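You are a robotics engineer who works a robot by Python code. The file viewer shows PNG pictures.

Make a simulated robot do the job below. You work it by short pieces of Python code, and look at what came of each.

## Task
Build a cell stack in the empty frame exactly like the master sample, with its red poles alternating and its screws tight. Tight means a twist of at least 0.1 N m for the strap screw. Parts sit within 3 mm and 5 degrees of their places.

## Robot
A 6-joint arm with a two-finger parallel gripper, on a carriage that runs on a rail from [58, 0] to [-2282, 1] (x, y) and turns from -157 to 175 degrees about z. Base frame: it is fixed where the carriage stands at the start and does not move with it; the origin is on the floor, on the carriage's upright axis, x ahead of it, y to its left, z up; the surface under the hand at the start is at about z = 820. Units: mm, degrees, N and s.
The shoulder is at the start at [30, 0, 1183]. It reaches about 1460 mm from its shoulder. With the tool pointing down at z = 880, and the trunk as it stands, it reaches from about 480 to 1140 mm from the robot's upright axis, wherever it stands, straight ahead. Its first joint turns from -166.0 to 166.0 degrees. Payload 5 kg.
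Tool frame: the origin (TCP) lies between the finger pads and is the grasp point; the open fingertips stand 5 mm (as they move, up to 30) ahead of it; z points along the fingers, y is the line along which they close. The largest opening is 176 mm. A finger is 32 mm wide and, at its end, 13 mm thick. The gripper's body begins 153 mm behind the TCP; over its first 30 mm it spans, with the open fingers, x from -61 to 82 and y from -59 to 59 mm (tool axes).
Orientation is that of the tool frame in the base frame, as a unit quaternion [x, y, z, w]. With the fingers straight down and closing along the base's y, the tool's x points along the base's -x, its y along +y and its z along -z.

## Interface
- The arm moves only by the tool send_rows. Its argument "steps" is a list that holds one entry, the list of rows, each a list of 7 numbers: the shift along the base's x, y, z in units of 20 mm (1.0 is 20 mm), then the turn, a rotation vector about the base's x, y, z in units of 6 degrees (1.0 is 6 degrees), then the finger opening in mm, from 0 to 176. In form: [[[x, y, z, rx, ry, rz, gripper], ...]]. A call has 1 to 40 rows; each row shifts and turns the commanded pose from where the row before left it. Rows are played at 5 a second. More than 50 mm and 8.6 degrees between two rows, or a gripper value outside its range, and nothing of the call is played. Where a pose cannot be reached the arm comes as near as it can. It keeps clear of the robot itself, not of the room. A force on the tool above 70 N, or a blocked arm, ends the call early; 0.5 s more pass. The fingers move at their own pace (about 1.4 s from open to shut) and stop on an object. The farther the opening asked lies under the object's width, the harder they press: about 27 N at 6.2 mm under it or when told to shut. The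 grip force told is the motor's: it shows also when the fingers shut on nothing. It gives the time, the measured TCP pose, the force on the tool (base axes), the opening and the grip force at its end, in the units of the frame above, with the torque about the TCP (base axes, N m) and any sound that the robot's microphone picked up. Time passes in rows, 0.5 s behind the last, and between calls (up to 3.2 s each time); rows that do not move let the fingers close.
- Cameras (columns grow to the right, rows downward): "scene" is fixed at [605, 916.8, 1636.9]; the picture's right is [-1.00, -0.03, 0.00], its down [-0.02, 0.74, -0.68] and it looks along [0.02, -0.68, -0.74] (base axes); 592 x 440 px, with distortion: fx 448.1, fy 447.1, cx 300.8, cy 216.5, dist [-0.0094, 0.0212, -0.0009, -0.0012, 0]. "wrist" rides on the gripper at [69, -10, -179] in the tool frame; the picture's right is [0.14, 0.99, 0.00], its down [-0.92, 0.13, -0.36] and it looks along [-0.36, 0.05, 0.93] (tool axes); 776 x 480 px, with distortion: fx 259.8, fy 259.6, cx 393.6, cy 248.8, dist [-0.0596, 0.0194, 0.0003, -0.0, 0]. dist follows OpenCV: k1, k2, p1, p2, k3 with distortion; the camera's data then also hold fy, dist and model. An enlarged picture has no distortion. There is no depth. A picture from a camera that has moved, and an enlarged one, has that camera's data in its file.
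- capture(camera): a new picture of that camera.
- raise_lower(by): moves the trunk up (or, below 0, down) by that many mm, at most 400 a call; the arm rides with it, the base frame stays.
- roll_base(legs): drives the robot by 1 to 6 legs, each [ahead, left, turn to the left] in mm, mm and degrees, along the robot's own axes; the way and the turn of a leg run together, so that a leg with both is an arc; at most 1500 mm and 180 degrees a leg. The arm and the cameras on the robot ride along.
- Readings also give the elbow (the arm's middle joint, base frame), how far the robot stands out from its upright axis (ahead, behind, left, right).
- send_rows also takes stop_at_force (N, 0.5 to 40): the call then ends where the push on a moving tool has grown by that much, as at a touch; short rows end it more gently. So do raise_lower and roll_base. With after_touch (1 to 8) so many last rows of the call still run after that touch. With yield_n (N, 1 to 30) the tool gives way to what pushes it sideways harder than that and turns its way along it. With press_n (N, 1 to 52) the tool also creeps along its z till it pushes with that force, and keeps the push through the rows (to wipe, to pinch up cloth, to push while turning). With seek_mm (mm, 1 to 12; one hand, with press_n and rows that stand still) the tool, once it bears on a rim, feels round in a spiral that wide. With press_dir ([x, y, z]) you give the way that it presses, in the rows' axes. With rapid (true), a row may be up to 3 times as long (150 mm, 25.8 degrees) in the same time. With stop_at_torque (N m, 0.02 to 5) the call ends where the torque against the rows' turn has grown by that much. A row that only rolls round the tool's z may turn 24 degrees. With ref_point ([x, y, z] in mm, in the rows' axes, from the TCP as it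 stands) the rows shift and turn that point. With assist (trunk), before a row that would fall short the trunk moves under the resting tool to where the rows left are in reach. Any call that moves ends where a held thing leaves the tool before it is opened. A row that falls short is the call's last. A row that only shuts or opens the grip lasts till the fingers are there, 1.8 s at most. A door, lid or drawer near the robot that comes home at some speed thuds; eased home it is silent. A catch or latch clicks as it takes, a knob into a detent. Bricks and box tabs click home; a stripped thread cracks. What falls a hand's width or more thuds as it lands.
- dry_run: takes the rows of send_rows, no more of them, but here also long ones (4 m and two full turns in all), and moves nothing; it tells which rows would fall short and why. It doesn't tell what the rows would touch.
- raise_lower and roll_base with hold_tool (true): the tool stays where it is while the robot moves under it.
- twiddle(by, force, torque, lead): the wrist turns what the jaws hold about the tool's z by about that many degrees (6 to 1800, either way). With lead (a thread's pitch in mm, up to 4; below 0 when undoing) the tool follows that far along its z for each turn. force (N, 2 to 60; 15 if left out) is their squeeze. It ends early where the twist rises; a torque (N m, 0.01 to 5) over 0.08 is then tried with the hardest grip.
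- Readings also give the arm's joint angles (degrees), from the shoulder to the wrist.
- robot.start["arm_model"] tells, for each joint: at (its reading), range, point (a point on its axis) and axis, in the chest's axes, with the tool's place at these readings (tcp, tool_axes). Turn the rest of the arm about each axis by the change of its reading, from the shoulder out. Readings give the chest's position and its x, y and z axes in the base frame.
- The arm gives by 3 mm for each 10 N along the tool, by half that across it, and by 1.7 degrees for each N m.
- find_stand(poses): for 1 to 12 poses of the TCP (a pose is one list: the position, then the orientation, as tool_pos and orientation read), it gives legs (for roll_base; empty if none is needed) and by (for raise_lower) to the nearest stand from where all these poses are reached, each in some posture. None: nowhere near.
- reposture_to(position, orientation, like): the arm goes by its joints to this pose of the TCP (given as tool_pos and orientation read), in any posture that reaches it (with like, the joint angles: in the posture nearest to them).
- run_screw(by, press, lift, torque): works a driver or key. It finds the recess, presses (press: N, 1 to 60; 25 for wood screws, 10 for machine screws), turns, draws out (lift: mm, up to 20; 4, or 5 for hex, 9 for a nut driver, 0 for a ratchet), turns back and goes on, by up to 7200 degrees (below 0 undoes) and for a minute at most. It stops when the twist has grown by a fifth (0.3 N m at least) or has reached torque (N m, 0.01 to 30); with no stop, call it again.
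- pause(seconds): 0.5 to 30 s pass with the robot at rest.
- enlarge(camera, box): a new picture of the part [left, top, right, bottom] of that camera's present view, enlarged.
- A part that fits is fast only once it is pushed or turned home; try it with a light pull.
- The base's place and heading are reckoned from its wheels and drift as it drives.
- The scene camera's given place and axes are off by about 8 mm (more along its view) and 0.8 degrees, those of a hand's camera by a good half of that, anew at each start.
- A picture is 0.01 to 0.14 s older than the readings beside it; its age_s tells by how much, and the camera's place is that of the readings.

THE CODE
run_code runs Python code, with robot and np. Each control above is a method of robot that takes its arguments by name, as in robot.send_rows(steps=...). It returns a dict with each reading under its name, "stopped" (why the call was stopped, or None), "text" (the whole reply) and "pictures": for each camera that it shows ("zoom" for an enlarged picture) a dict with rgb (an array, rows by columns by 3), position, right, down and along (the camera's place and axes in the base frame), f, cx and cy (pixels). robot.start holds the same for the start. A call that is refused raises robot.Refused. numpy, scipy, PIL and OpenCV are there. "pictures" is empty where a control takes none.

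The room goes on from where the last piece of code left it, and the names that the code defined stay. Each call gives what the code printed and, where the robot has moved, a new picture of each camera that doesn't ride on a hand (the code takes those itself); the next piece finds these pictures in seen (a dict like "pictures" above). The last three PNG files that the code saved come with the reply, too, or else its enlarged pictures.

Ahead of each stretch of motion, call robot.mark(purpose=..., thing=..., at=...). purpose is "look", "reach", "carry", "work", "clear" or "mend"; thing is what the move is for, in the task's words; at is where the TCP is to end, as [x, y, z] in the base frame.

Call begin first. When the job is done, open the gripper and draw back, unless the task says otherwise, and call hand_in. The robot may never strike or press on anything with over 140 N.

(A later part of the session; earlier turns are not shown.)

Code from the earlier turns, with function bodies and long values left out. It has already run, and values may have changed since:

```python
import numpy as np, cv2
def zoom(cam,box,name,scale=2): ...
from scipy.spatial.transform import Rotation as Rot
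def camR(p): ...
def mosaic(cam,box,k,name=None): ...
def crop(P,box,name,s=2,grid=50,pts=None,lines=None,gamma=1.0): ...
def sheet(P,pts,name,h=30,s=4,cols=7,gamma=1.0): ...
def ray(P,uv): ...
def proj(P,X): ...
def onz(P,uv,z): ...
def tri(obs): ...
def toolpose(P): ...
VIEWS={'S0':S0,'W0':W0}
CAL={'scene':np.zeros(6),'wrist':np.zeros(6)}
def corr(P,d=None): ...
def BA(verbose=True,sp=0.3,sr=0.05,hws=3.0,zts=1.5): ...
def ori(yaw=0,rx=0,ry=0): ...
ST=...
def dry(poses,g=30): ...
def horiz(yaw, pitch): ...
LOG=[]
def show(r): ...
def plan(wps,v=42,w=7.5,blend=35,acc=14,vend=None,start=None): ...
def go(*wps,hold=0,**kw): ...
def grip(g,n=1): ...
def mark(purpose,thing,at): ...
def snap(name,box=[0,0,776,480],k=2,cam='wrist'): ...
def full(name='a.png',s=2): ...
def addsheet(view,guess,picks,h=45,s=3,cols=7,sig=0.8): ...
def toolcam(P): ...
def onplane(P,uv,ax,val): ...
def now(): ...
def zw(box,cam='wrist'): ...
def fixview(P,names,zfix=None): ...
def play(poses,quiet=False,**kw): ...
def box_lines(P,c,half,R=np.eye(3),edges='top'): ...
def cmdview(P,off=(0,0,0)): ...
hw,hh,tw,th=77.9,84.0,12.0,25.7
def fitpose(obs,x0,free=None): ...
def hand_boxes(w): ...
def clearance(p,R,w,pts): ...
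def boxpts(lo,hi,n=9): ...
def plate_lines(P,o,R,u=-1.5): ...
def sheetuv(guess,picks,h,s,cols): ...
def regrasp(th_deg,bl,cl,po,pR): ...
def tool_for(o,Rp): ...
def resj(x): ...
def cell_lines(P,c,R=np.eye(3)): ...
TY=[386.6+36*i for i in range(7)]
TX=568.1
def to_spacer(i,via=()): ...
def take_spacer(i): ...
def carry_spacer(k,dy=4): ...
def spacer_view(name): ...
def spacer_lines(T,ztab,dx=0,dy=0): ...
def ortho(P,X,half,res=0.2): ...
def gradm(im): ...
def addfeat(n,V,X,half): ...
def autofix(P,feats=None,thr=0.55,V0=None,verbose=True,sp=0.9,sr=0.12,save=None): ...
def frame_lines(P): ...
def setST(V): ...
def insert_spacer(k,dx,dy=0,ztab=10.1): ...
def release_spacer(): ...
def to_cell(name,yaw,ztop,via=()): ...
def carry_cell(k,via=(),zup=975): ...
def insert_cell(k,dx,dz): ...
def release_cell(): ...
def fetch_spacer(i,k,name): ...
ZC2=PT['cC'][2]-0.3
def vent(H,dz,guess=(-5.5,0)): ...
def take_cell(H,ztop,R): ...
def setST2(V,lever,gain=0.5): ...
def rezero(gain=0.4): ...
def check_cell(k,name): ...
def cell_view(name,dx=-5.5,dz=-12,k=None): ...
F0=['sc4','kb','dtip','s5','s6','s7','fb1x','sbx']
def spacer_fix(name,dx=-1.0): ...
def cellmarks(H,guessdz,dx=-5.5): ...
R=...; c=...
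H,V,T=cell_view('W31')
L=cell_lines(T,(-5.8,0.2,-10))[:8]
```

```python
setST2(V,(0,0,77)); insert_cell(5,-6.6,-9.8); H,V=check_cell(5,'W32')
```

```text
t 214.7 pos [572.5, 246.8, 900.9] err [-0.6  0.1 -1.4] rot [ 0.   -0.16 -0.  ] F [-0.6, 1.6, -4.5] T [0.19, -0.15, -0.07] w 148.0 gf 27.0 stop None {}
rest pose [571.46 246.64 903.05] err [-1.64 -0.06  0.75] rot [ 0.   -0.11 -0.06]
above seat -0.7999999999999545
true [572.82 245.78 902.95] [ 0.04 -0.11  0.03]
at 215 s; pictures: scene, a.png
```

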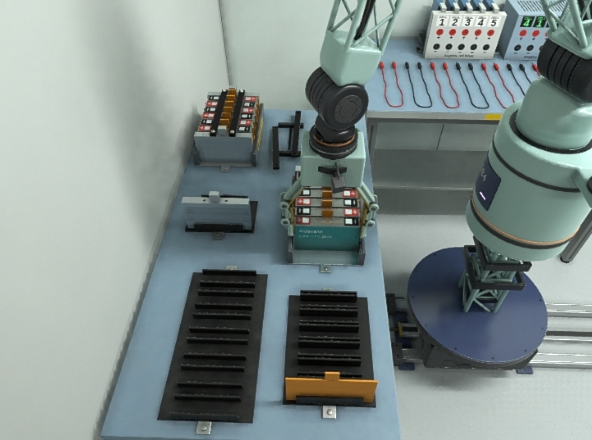

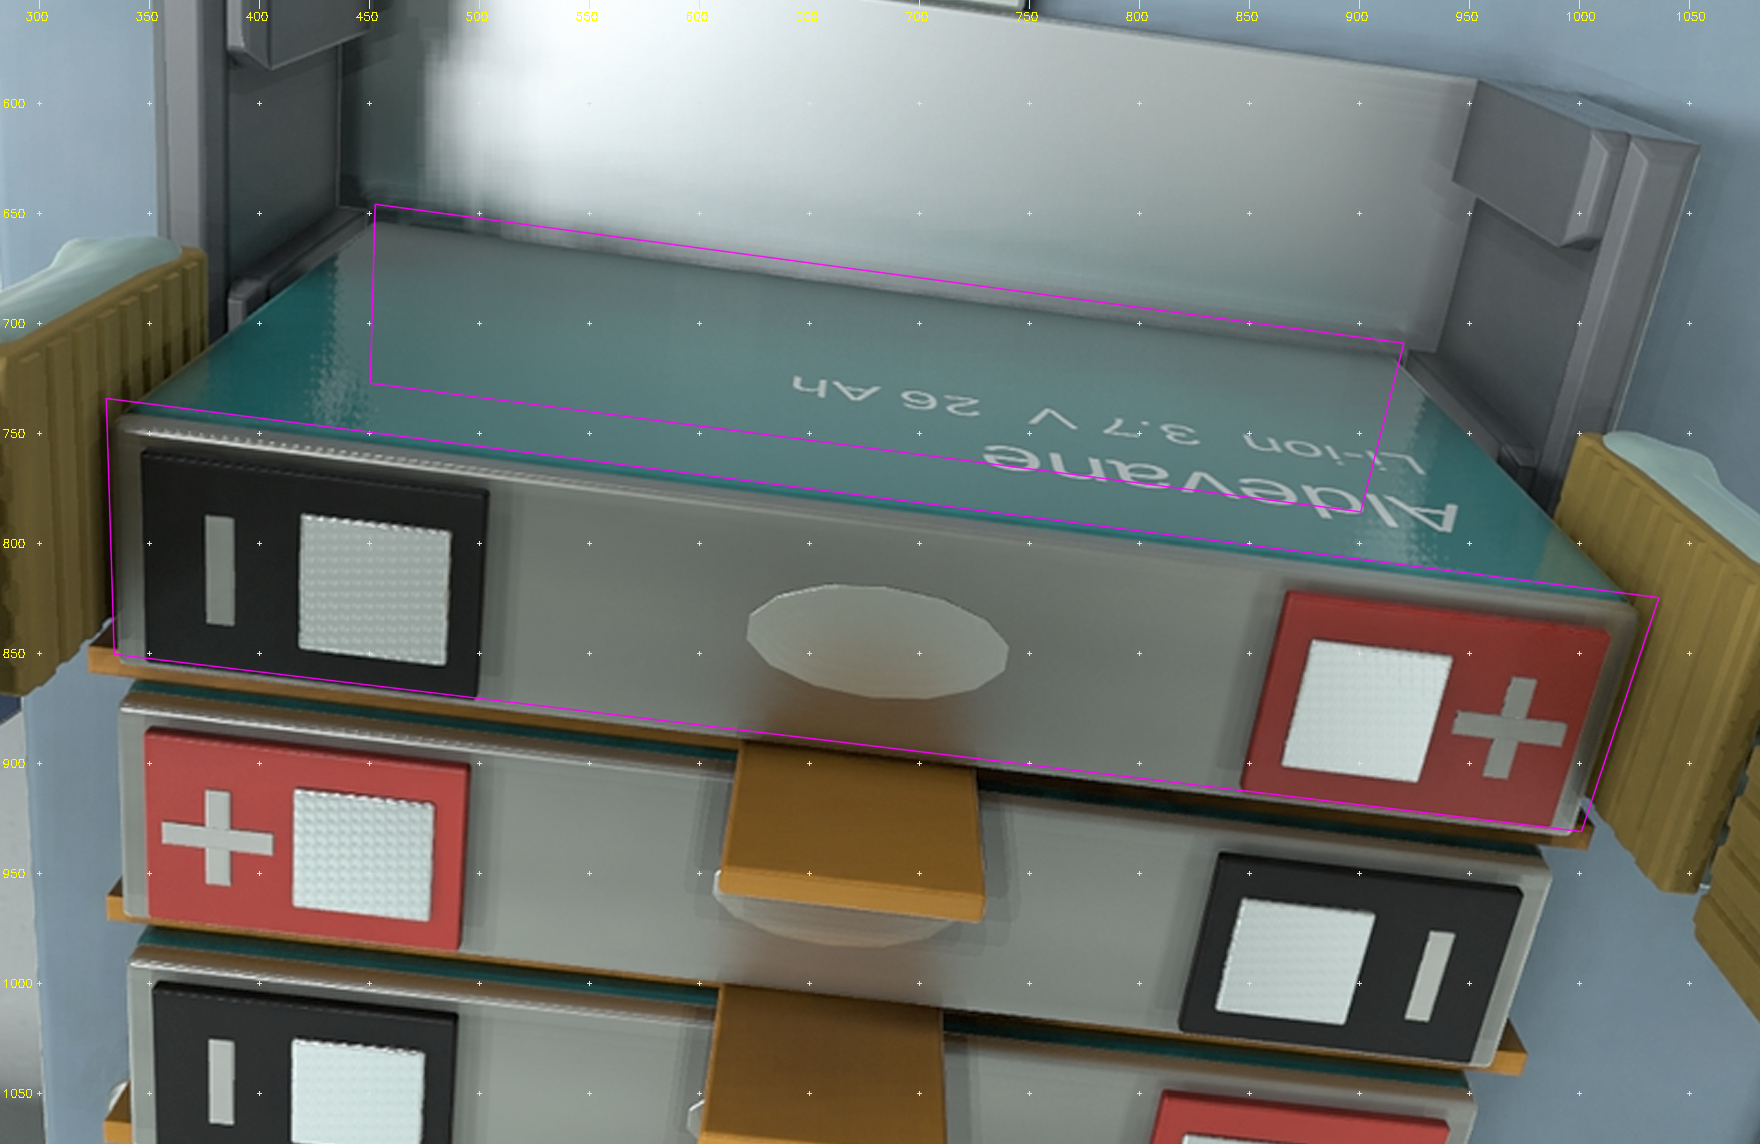

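```python
release_cell()
p=ST['p']
to_spacer(6,via=[((p[0],p[1]+2,965),None,160),((p[0],p[1]+60,1005),ori(-75),16)])
go(((TX,TY[6],945.2),ori(0),16),v=20,vend=7)
grip(0,2); now()
carry_spacer(6,dy=5)
V,dx=spacer_fix('W33')
```

```text
t 215.3 pos [572.4, 247.3, 901.1] err [-0.7  0.6 -1.2] rot [ 0.16 -0.16 -0.  ] F [0.3, 0.6, -0.3] T [0.0, 0.0, 0.01] w 159.5 gf 0.1 stop None {}
t 219.3 pos [568.1, 603.2, 972.0] err [ 0.   0.6 -3. ] rot [ 0.   -0.11 -0.34] F [0.1, -0.4, -0.3] T [0.01, -0.04, 0.01] w 16.3 gf 0.1 stop None {}
rest pose [568.44 602.97 974.91] err [ 0.34  0.37 -0.09] rot [ 0.01 -0.14 -0.31]
t 220.3 pos [567.0, 601.2, 944.9] err [-1.1 -1.4 -0.3] rot [ 0.   -0.11 -0.34] F [1.0, -0.6, 0.4] T [0.03, -0.01, -0.02] w 16.3 gf 0.0 stop None {}
t 221.3 pos [566.9, 602.0, 944.2] err [-1.2 -0.6 -1. ] rot [ 0.   -0.23 -0.34] F [0.0, -0.4, 0.0] T [0.01, 0.03, 0.01] w 3.1 gf 21.1 stop None {}
rest pose [567.52 601.5  943.92] err [-0.58 -1.1  -1.28] rot [-0.06 -0.07 -0.27]
STOPPED: stopped in row 9: the held thing left the tool; the commanded pose is now the measured one
command taken from the reading
t 223.5 pos [569.7, 512.1, 1002.0] err [0. 0. 0.] rot [0. 0. 0.] F [-0.3, -1.2, -0.3] T [0.19, 0.06, 0.04] w 0.1 gf 20.7 stop stopped in row 9: the held thing left the tool; the commanded pose is now the measured one {}
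rest pose [ 569.18  513.3  1005.12] err [-0.52  1.2   3.12] rot [0.03 0.   0.05]
  s6 no 0.54
  s7 no 0.6
  fb1x no 0.61
  sbx no 0.39
true [ 569.18  513.3  1005.12] err [-0.52  1.2   3.12] rot [0.03 0.   0.05]
dx -4.700000000000188
at 224 s; pictures: scene, a.png
```

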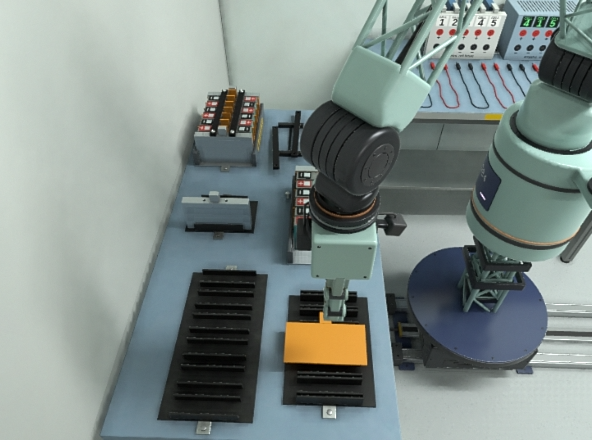

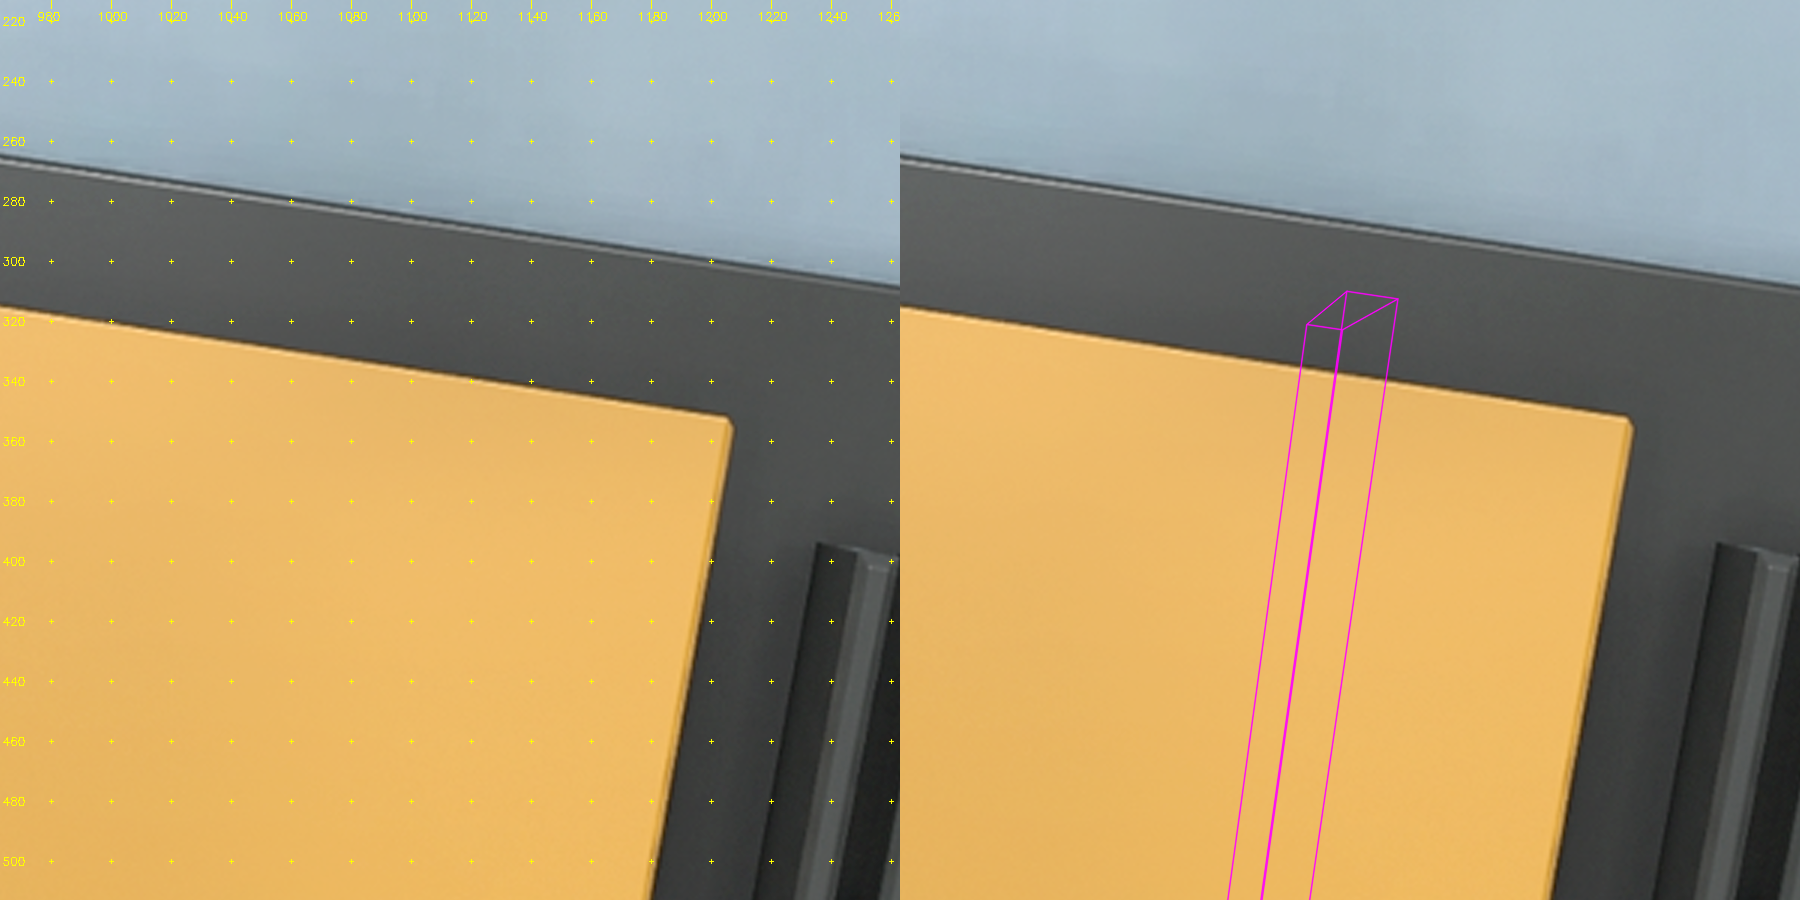

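```python
print(LOG[-1])
W=snap('W34',[100,60,700,420],3)
crop(W,[0,0,W['rgb'].shape[1],W['rgb'].shape[0]],'a.png',s=0.9,grid=100,gamma=0.8)
S=mosaic('scene',[260,270,400,430],6); VIEWS['S3']=S
crop(S,[0,0,S['rgb'].shape[1],S['rgb'].shape[0]],'b.png',s=1.2,grid=100,gamma=0.8);
```

```text
clock: 223.5
tool_pos: [569.7, 512.1, 1002.0]
orientation: [0.002, 1.0, 0.004, 0.0]
force: [-0.3, -1.2, -0.3]
torque: [0.19, 0.06, 0.04]
width: 0.1
gripper_force: 20.7
joint angles: [-43.5, 36.3, 0.0, 106.2, 0.5, 37.2, 43.3]
elbow: [334.3, 287.4, 1679.7]
joints allow a turn about the tool's z of: [130.0, -210.0]
trunk travel left (down, up): [-150.0, 200.0]
robot x, y, heading: [2.1, -1.0, -0.1]
stands out: [642.0, 2512.0, 581.0, 247.0]
chest position: [0.6, -2.3, 1182.1]
chest axes: [[1.0, 0.0004, -0.0002], [-0.0004, 1.0, 0.0012], [0.0002, -0.0012, 1.0]]
stopped in row 9: the held thing left the tool; the commanded pose is now the measured one
at 224 s; pictures: a.png, b.png
```

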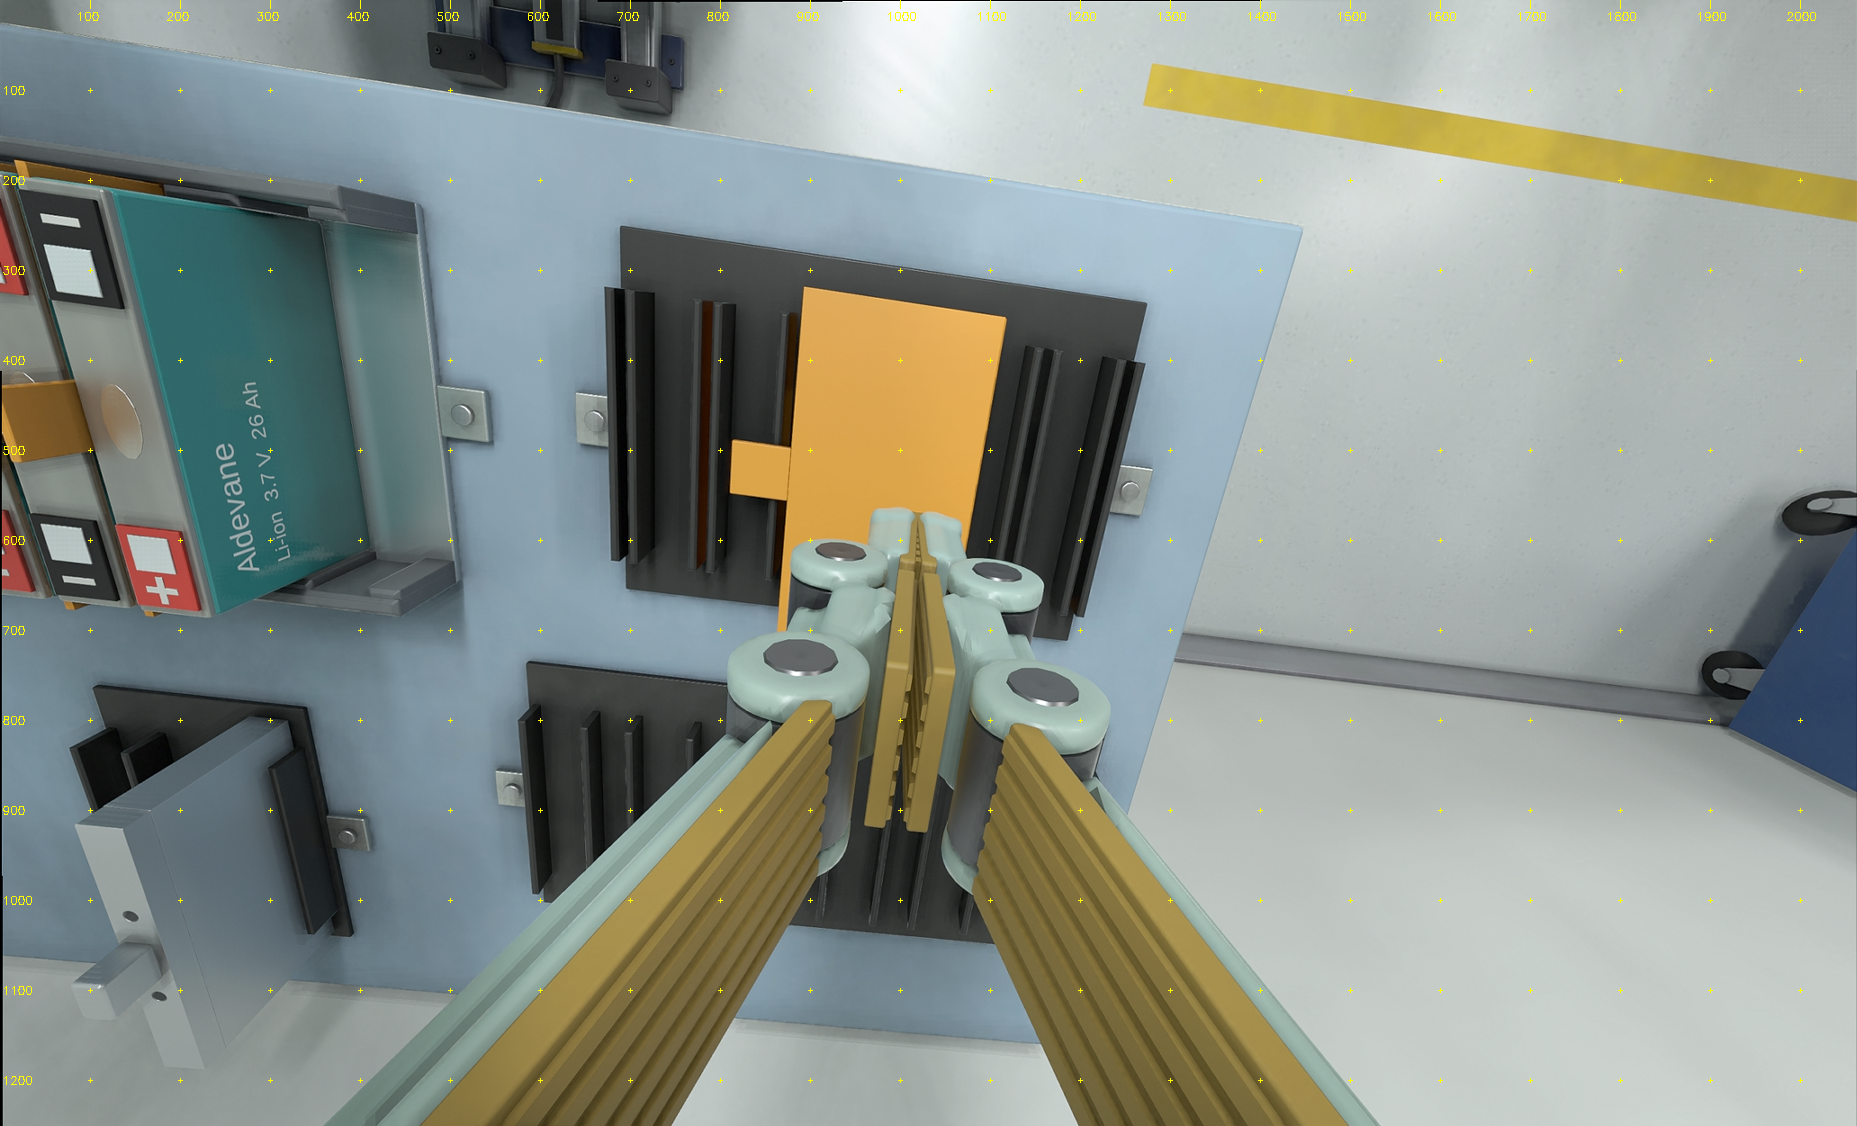

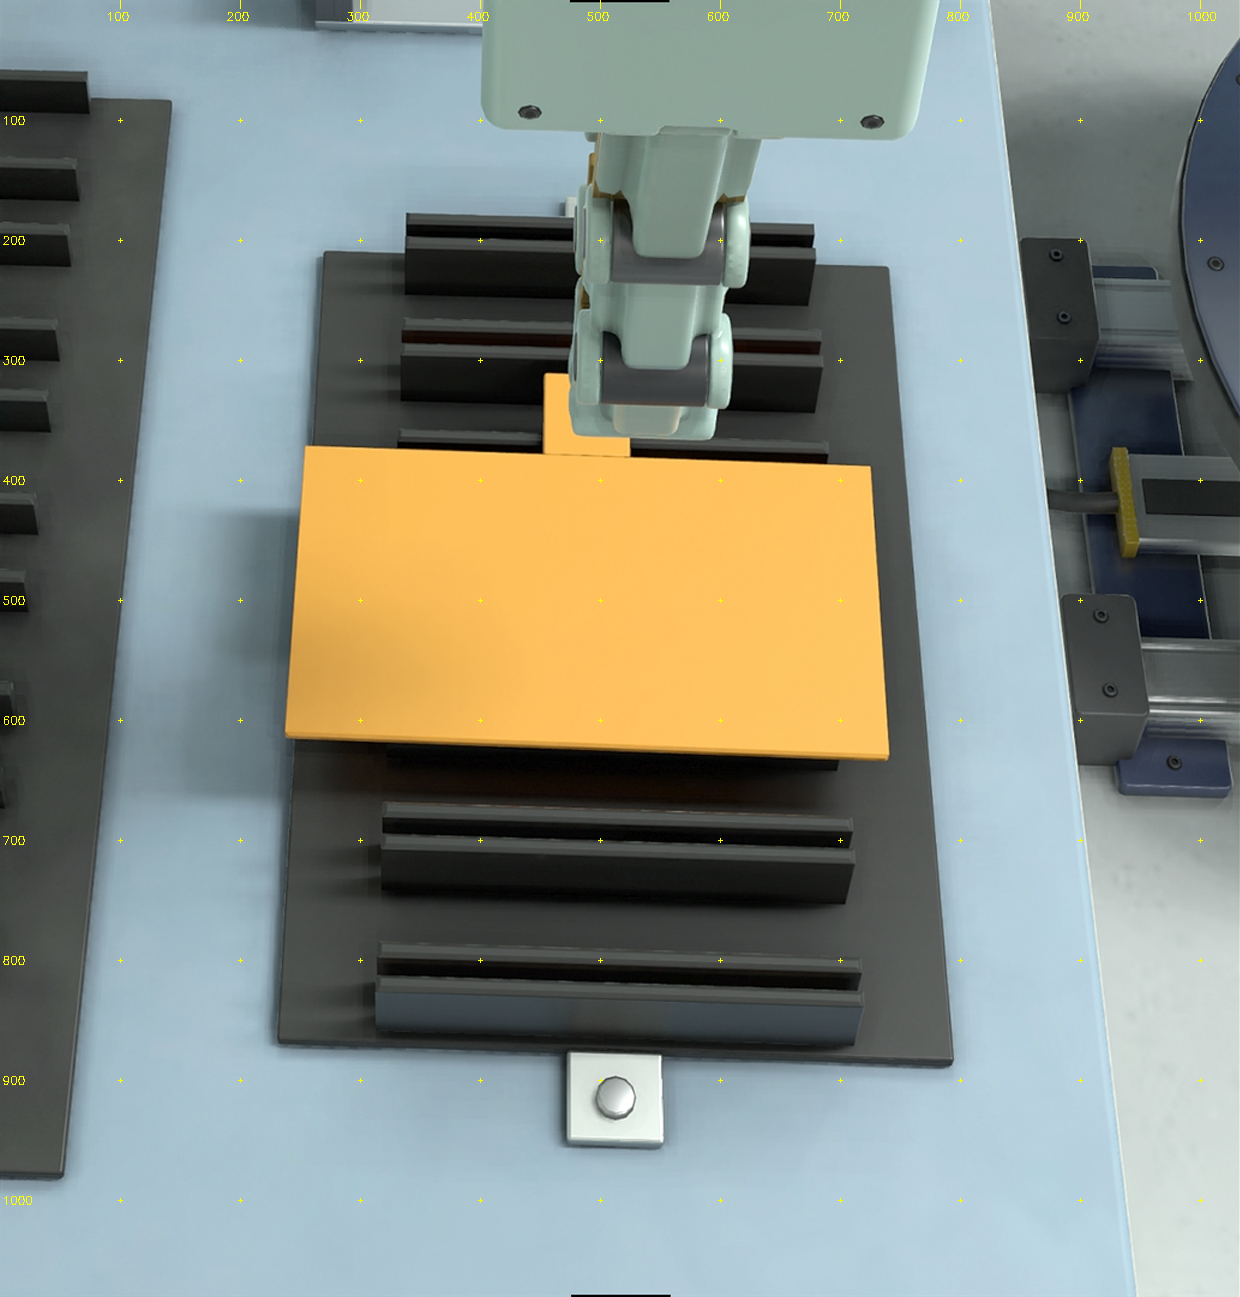

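```python
g1={'A':(893,319),'B':(1117,352),'t1':(814,488),'t2':(811,547),'r1':(878,497),'r2':(873,554),'sb':(660,467),'fb1':(513,460)}
sheet(W,g1,'a.png',h=20,s=8,cols=4,gamma=0.8)
g2={'A':(725,388),'B':(740,628),'C':(238,613),'D':(254,372),'t2':(454,311),'r2':(453,378),'r1':(525,380)}
sheet(S,g2,'b.png',h=20,s=8,cols=4,gamma=0.8)
print(CAL.keys(), hw,hh,tw,th, TX,TY)
```

```text
dict_keys(['scene', 'wrist']) 77.9 84.0 12.0 25.7 568.1 [386.6, 422.6, 458.6, 494.6, 530.6, 566.6, 602.6]
at 224 s; pictures: a.png, b.png
```

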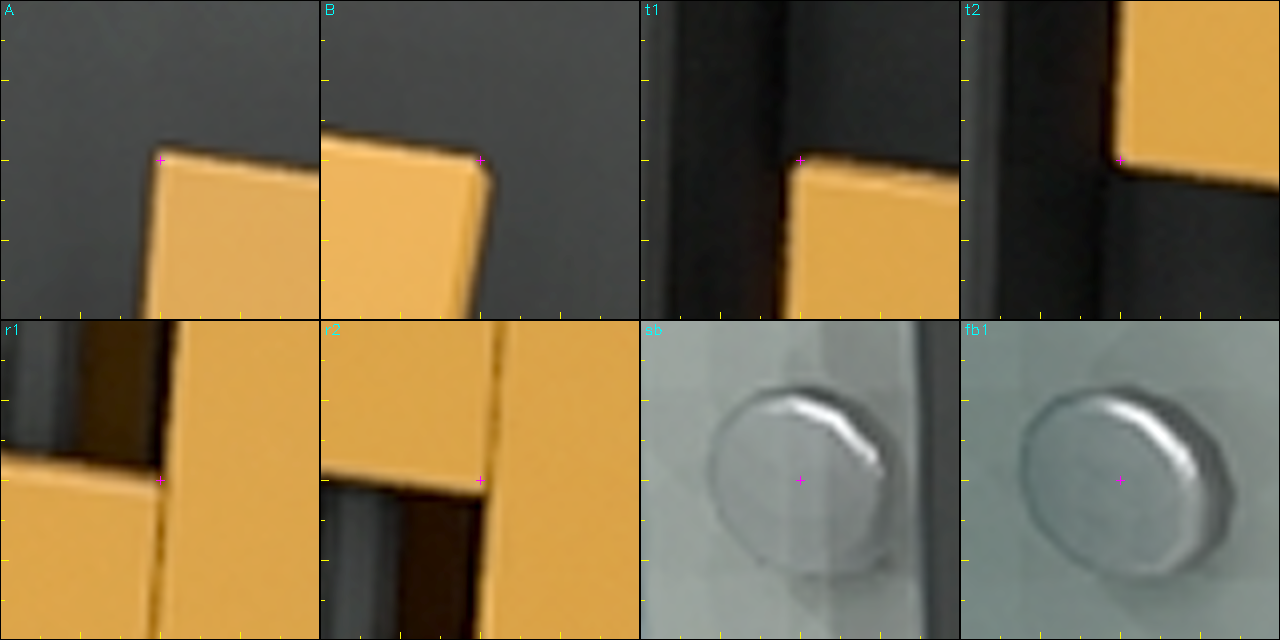

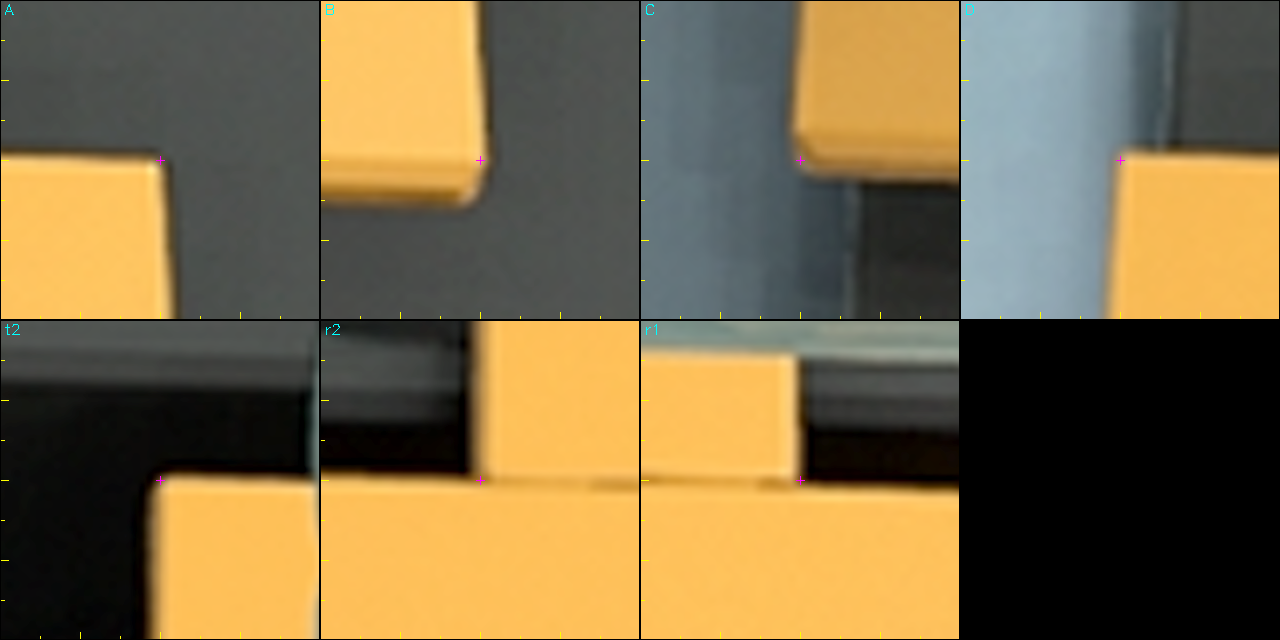

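```python
def pick(g,picks,h=20,s=8,cols=4):
    keys=list(g); out={}
    for k,q in picks.items():
        i=keys.index(k); out[k]=np.array(g[k])+(np.array(q)-[(i%cols)*2*h*s+h*s,(i//cols)*2*h*s+h*s])/s
    return out
u1=pick(g1,{'A':(157,148),'B':(477,157),'t1':(793,157),'t2':(1116,164),'r1':(161,476),'r2':(486,494),'sb':(795,478),'fb1':(1105,480)})
u2=pick(g2,{'A':(163,159),'B':(487,166),'C':(793,131),'D':(1120,151),'t2':(152,478),'r2':(474,479),'r1':(800,484)})
VW=autofix(W,feats=F0,thr=0.5,sr=0.07); VS=corr(S)
print(onz(VW,u1['sb'],826.3),onz(VW,u1['fb1'],826.4))
M={'A':(-hw,0,0),'B':(-hw,84,0),'C':(hw,84,0),'D':(hw,0,0),'t1':(-12,-25.7,0),'t2':(12,-25.7,0),'r1':(-12,0,0),'r2':(12,0,0)}
obs=[(VW,M[k],u1[k]) for k in u1 if k in M]+[(VS,M[k],u2[k]) for k in u2]
o,Rs=fitpose(obs,[580,455,846,0,0,0]); print(o,Rs.as_rotvec(degrees=True))
o1,Rs1=fitpose(obs[:6],[580,455,846,0,0,0]); print(o1,Rs1.as_rotvec(degrees=True))
for a,b in((45,-42),(55,-32),(40,-47)):
    print(a,dry([((575,440,930),ori(-90,a)),((580,468,845),ori(-90,a)),((578,440,990),ori(-90,a)),((573,300,990),ori(-90,b)),((573,256,896),ori(-90,b))],168))
```

```text
fb1x no 0.62
  sbx no 0.39
  s5 shift [1.12 1.67] score 0.62 res [-0.04  4.01]
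  s6 shift [ 1.17 -2.93] score 0.55 res [ 0.03 -0.58]
  s7 shift [ 1.16 -2.42] score 0.59 res [ 0.03 -0.07]
true [ 568.2   515.65 1005.08] err [-1.5   3.55  3.08] rot [0.02 0.01 0.02]
[568.48 365.78 826.3 ] [573.87 303.8  826.4 ]
res [-1.3  0.6  0.7  0.7 -0.4  0.4 -0.5 -0.4 -0.5  0.8 -0.7  0.1  0.3  0.4  1.6  0.5 -0.5  0.1 -0.6 -0.1  0.4  0.4  0.4  0.3  0.4  0.4]
[575.52 462.69 855.08] [ 1.13 -0.13 -0.36]
res [-0.   0.2  0.1 -0.1  0.1  0.2 -0.3 -0.2  0.3  0.2 -0.  -0.1]
[575.27 462.99 855.19] [-0.33 -1.56 -0.3 ]
45 every row is in reach
55 every row is in reach
40 every row is in reach
at 224 s; pictures: scene
```

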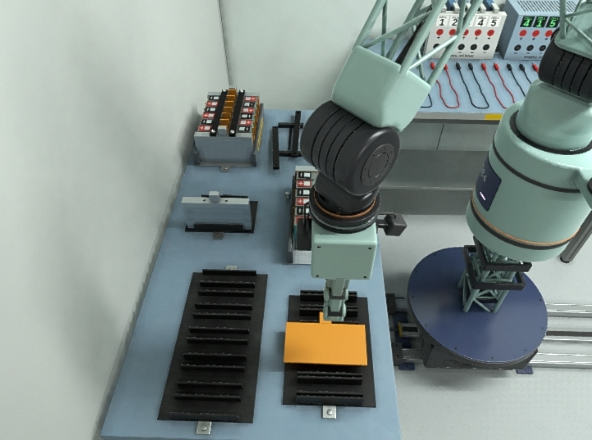

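```python
ST['p']=np.array([568.6,514.5,1004.5]); ST['R']=ori(0)
Ra=Rot.from_euler('z',-0.33,degrees=True)*ori(-90,45)
pg=np.array([575.1,476.0,853.6]); zt=Ra.apply([0,0,1])
wps=[(pg-zt*95+[0,25,20],Ra,168),(pg-zt*42,Ra,168)]
ps=plan(wps,blend=25)
obst=np.vstack([boxpts((486,36,820),(660,292,869),15),boxpts((495,50,869),(651,254,937),15),boxpts((755,170,820),(911,195,937)),boxpts((497,437,852),(653,547,855),15)])
print(len(ps),np.min([clearance(p,R,g,obst) for p,R,g in ps],0))
mark('mend','spacer',pg)
play(ps+[ps[-1]]); now()
W=snap('W35',[200,40,600,330],3); VW=corr(W)
def flat_lines(P,o,R):
    Mx=[(hw,0),(12,0),(12,-25.7),(-12,-25.7),(-12,0),(-hw,0),(-hw,84),(hw,84)]
    U=proj(P,[o+R.apply([a,b,0]) for a,b in Mx]); return [(U[i],U[(i+1)%8]) for i in range(8)]
crop(W,[0,0,W['rgb'].shape[1],W['rgb'].shape[0]],'a.png',s=1.2,grid=100,lines=flat_lines(VW,np.array([575.0,462.9,855.1]),Rot.from_euler('z',-0.33,degrees=True)),gamma=0.8);
```

```text
18 [  0.    24.43  81.35  36.78  28.96 142.93]
t 227.7 pos [574.1, 444.0, 881.6] err [-0.83 -2.3  -1.7 ] rot [ 0.26 -0.23 -0.38] F [0.4, -1.0, 0.1] T [0.04, 0.0, 0.02] w 168.2 gf 0.1 stop None {}
rest pose [574.07 444.92 882.13] err [-0.86 -1.38 -1.17] rot [ 0.29 -0.34 -0.37]
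at 228 s; pictures: scene, a.png
```

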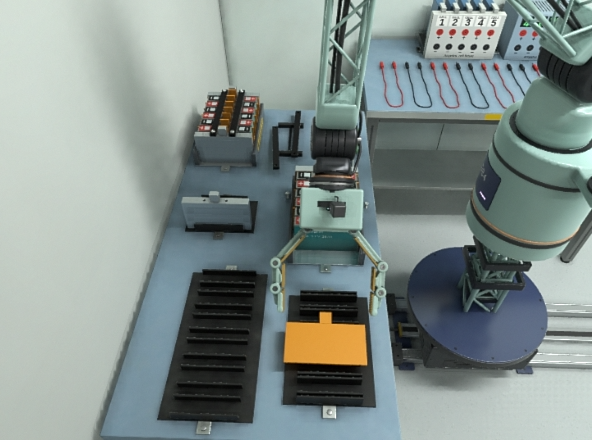

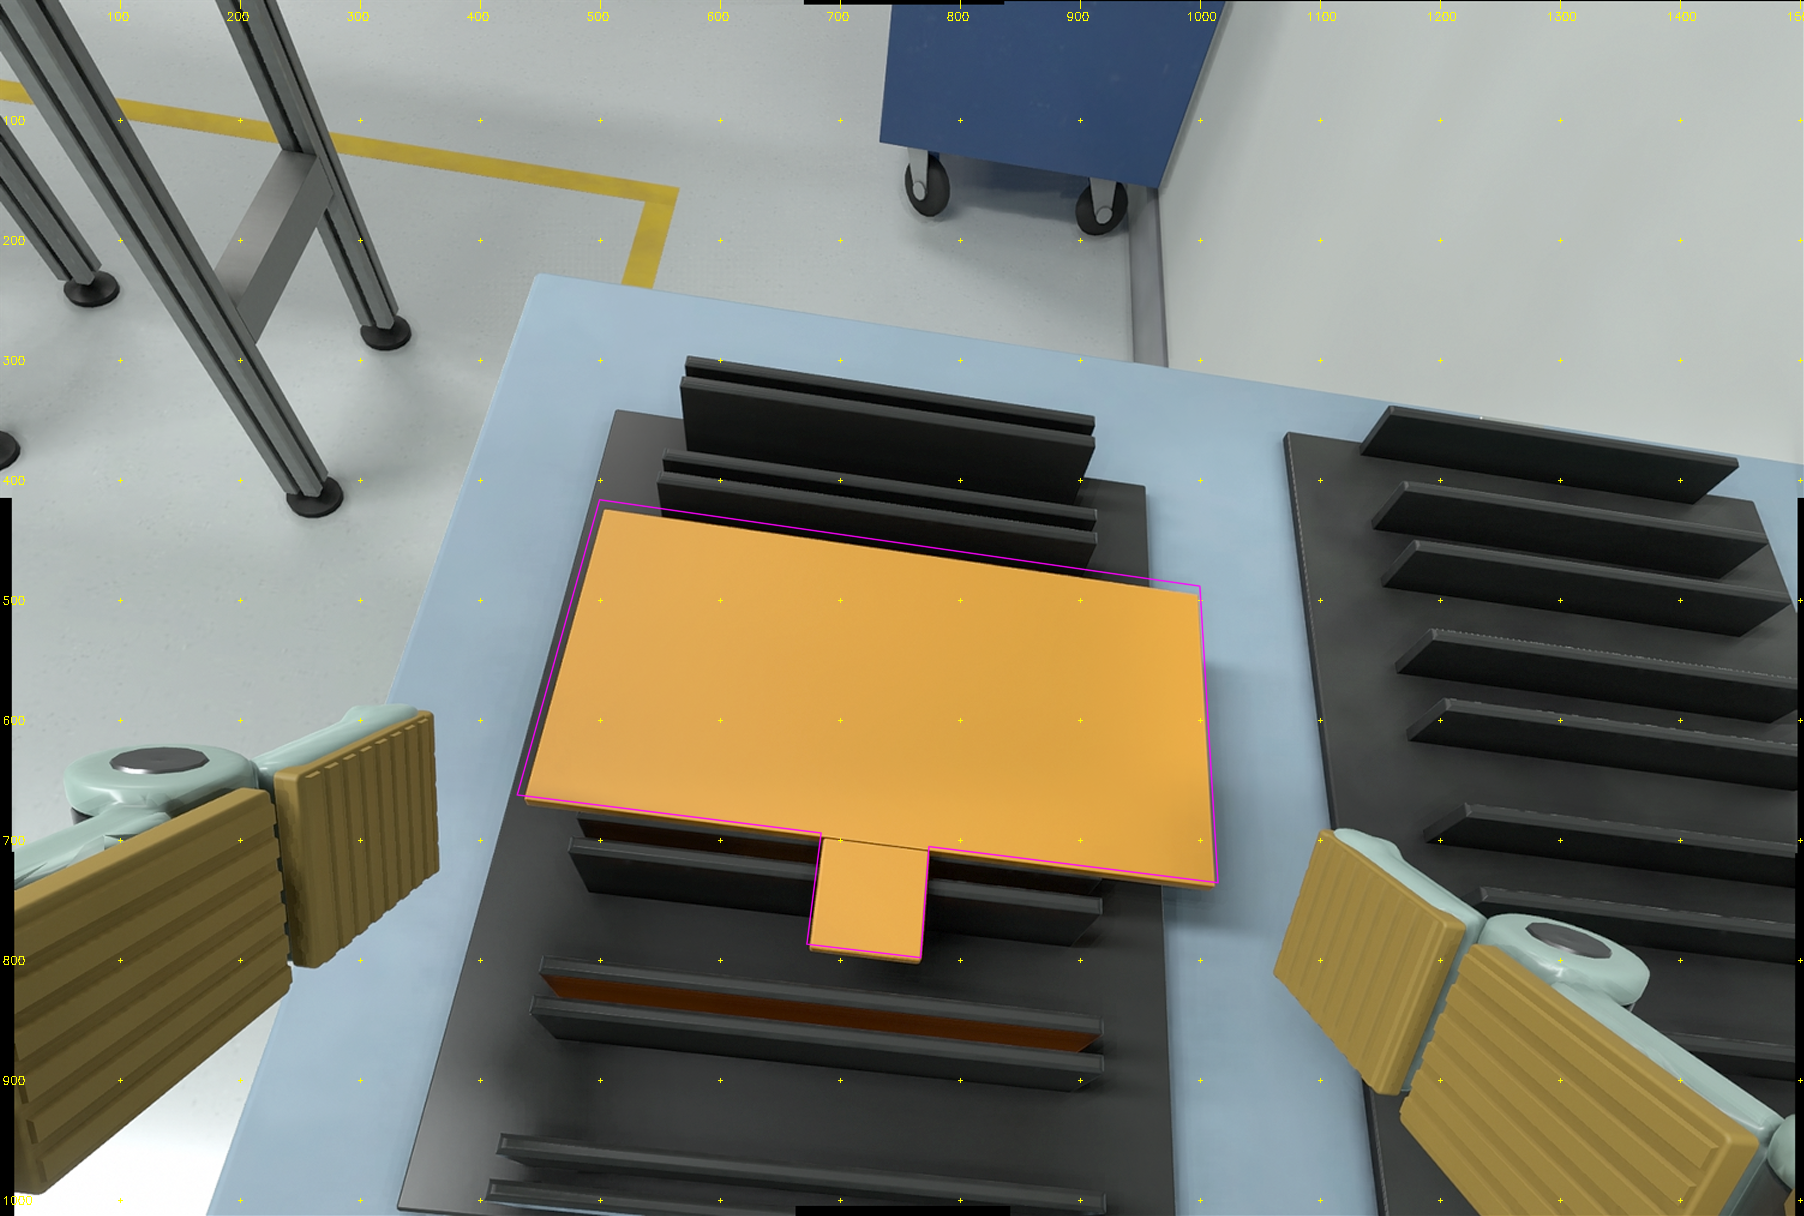

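```python
g3={'A':(437,665),'B':(503,425),'C':(998,496),'D':(1012,735),'t1':(675,788),'t2':(767,799),'r1':(686,698),'r2':(773,709)}
sheet(W,g3,'a.png',h=20,s=8,cols=4,gamma=0.8)
```

```text
at 228 s; pictures: a.png
```

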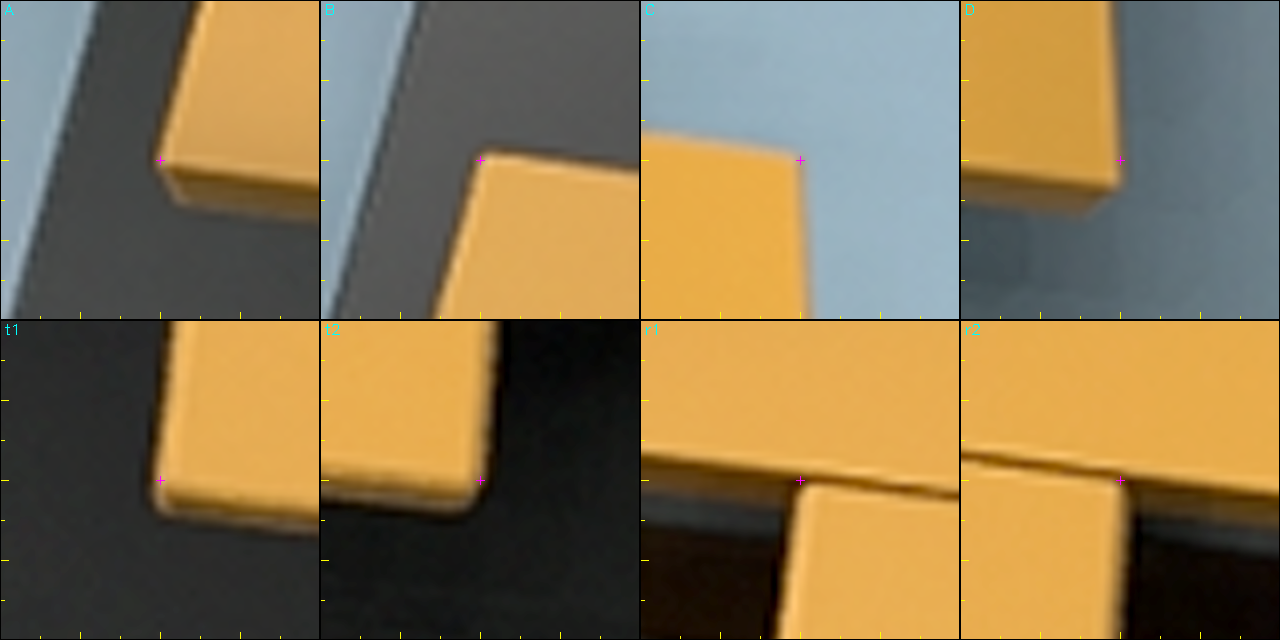

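```python
u3=pick(g3,{'A':(159,164),'B':(479,150),'C':(801,154),'D':(1122,186),'t1':(154,497),'t2':(482,491),'r1':(798,479),'r2':(1128,477)})
o2,Rs2=fitpose([(VW,M[k],u3[k]) for k in u3],[575,463,853,0,0,0]); print(o2,Rs2.as_rotvec(degrees=True))
VC=cmdview(W)
o3,Rs3=fitpose([(VC,M[k],u3[k]) for k in u3],[575,463,853,0,0,0]); print('in command terms',o3,Rs3.as_rotvec(degrees=True))
```

```text
res [-0.7  0.8  0.9 -0.2 -0.6 -0.6 -0.   0.7 -0.2 -0.9  0.2 -0.  -0.  -0.1  0.5  0.3]
[575.62 463.12 852.19] [-0.24 -0.04 -0.41]
res [-0.7  0.8  0.9 -0.2 -0.6 -0.6 -0.   0.7 -0.2 -0.9  0.2 -0.  -0.  -0.1  0.5  0.3]
in command terms [576.18 464.35 853.26] [-0.53  0.3  -0.04]
at 228 s; pictures: none, as the robot has not moved
```

```python
pg=np.array([576.2,477.3,851.8])
mark('mend','spacer',pg)
go((pg,Ra,166),v=20,vend=7,stop_at_force=8)
grip(145,2); now()
W=snap('W36',[200,40,600,330],3); T=toolcam(W); VC=cmdview(W)
crop(W,[0,0,W['rgb'].shape[1],W['rgb'].shape[0]],'a.png',s=1.2,grid=100,lines=flat_lines(VC,o3,Rs3),gamma=0.8);
```

```text
t 230.0 pos [576.6, 476.8, 850.6] err [ 0.4 -0.5 -1.2] rot [ 0.15 -0.28 -0.49] F [0.0, -0.6, 0.4] T [0.02, -0.05, -0.01] w 165.7 gf 0.1 stop None {}
t 231.4 pos [576.7, 476.6, 850.9] err [ 0.5 -0.7 -0.9] rot [ 0.26 -0.32 -0.59] F [0.2, 0.7, 0.3] T [0.04, -0.05, -0.02] w 155.9 gf 27.2 stop None {}
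rest pose [576.07 476.79 850.59] err [-0.13 -0.51 -1.21] rot [ 0.26 -0.38 -0.56]
at 231 s; pictures: scene, a.png
```

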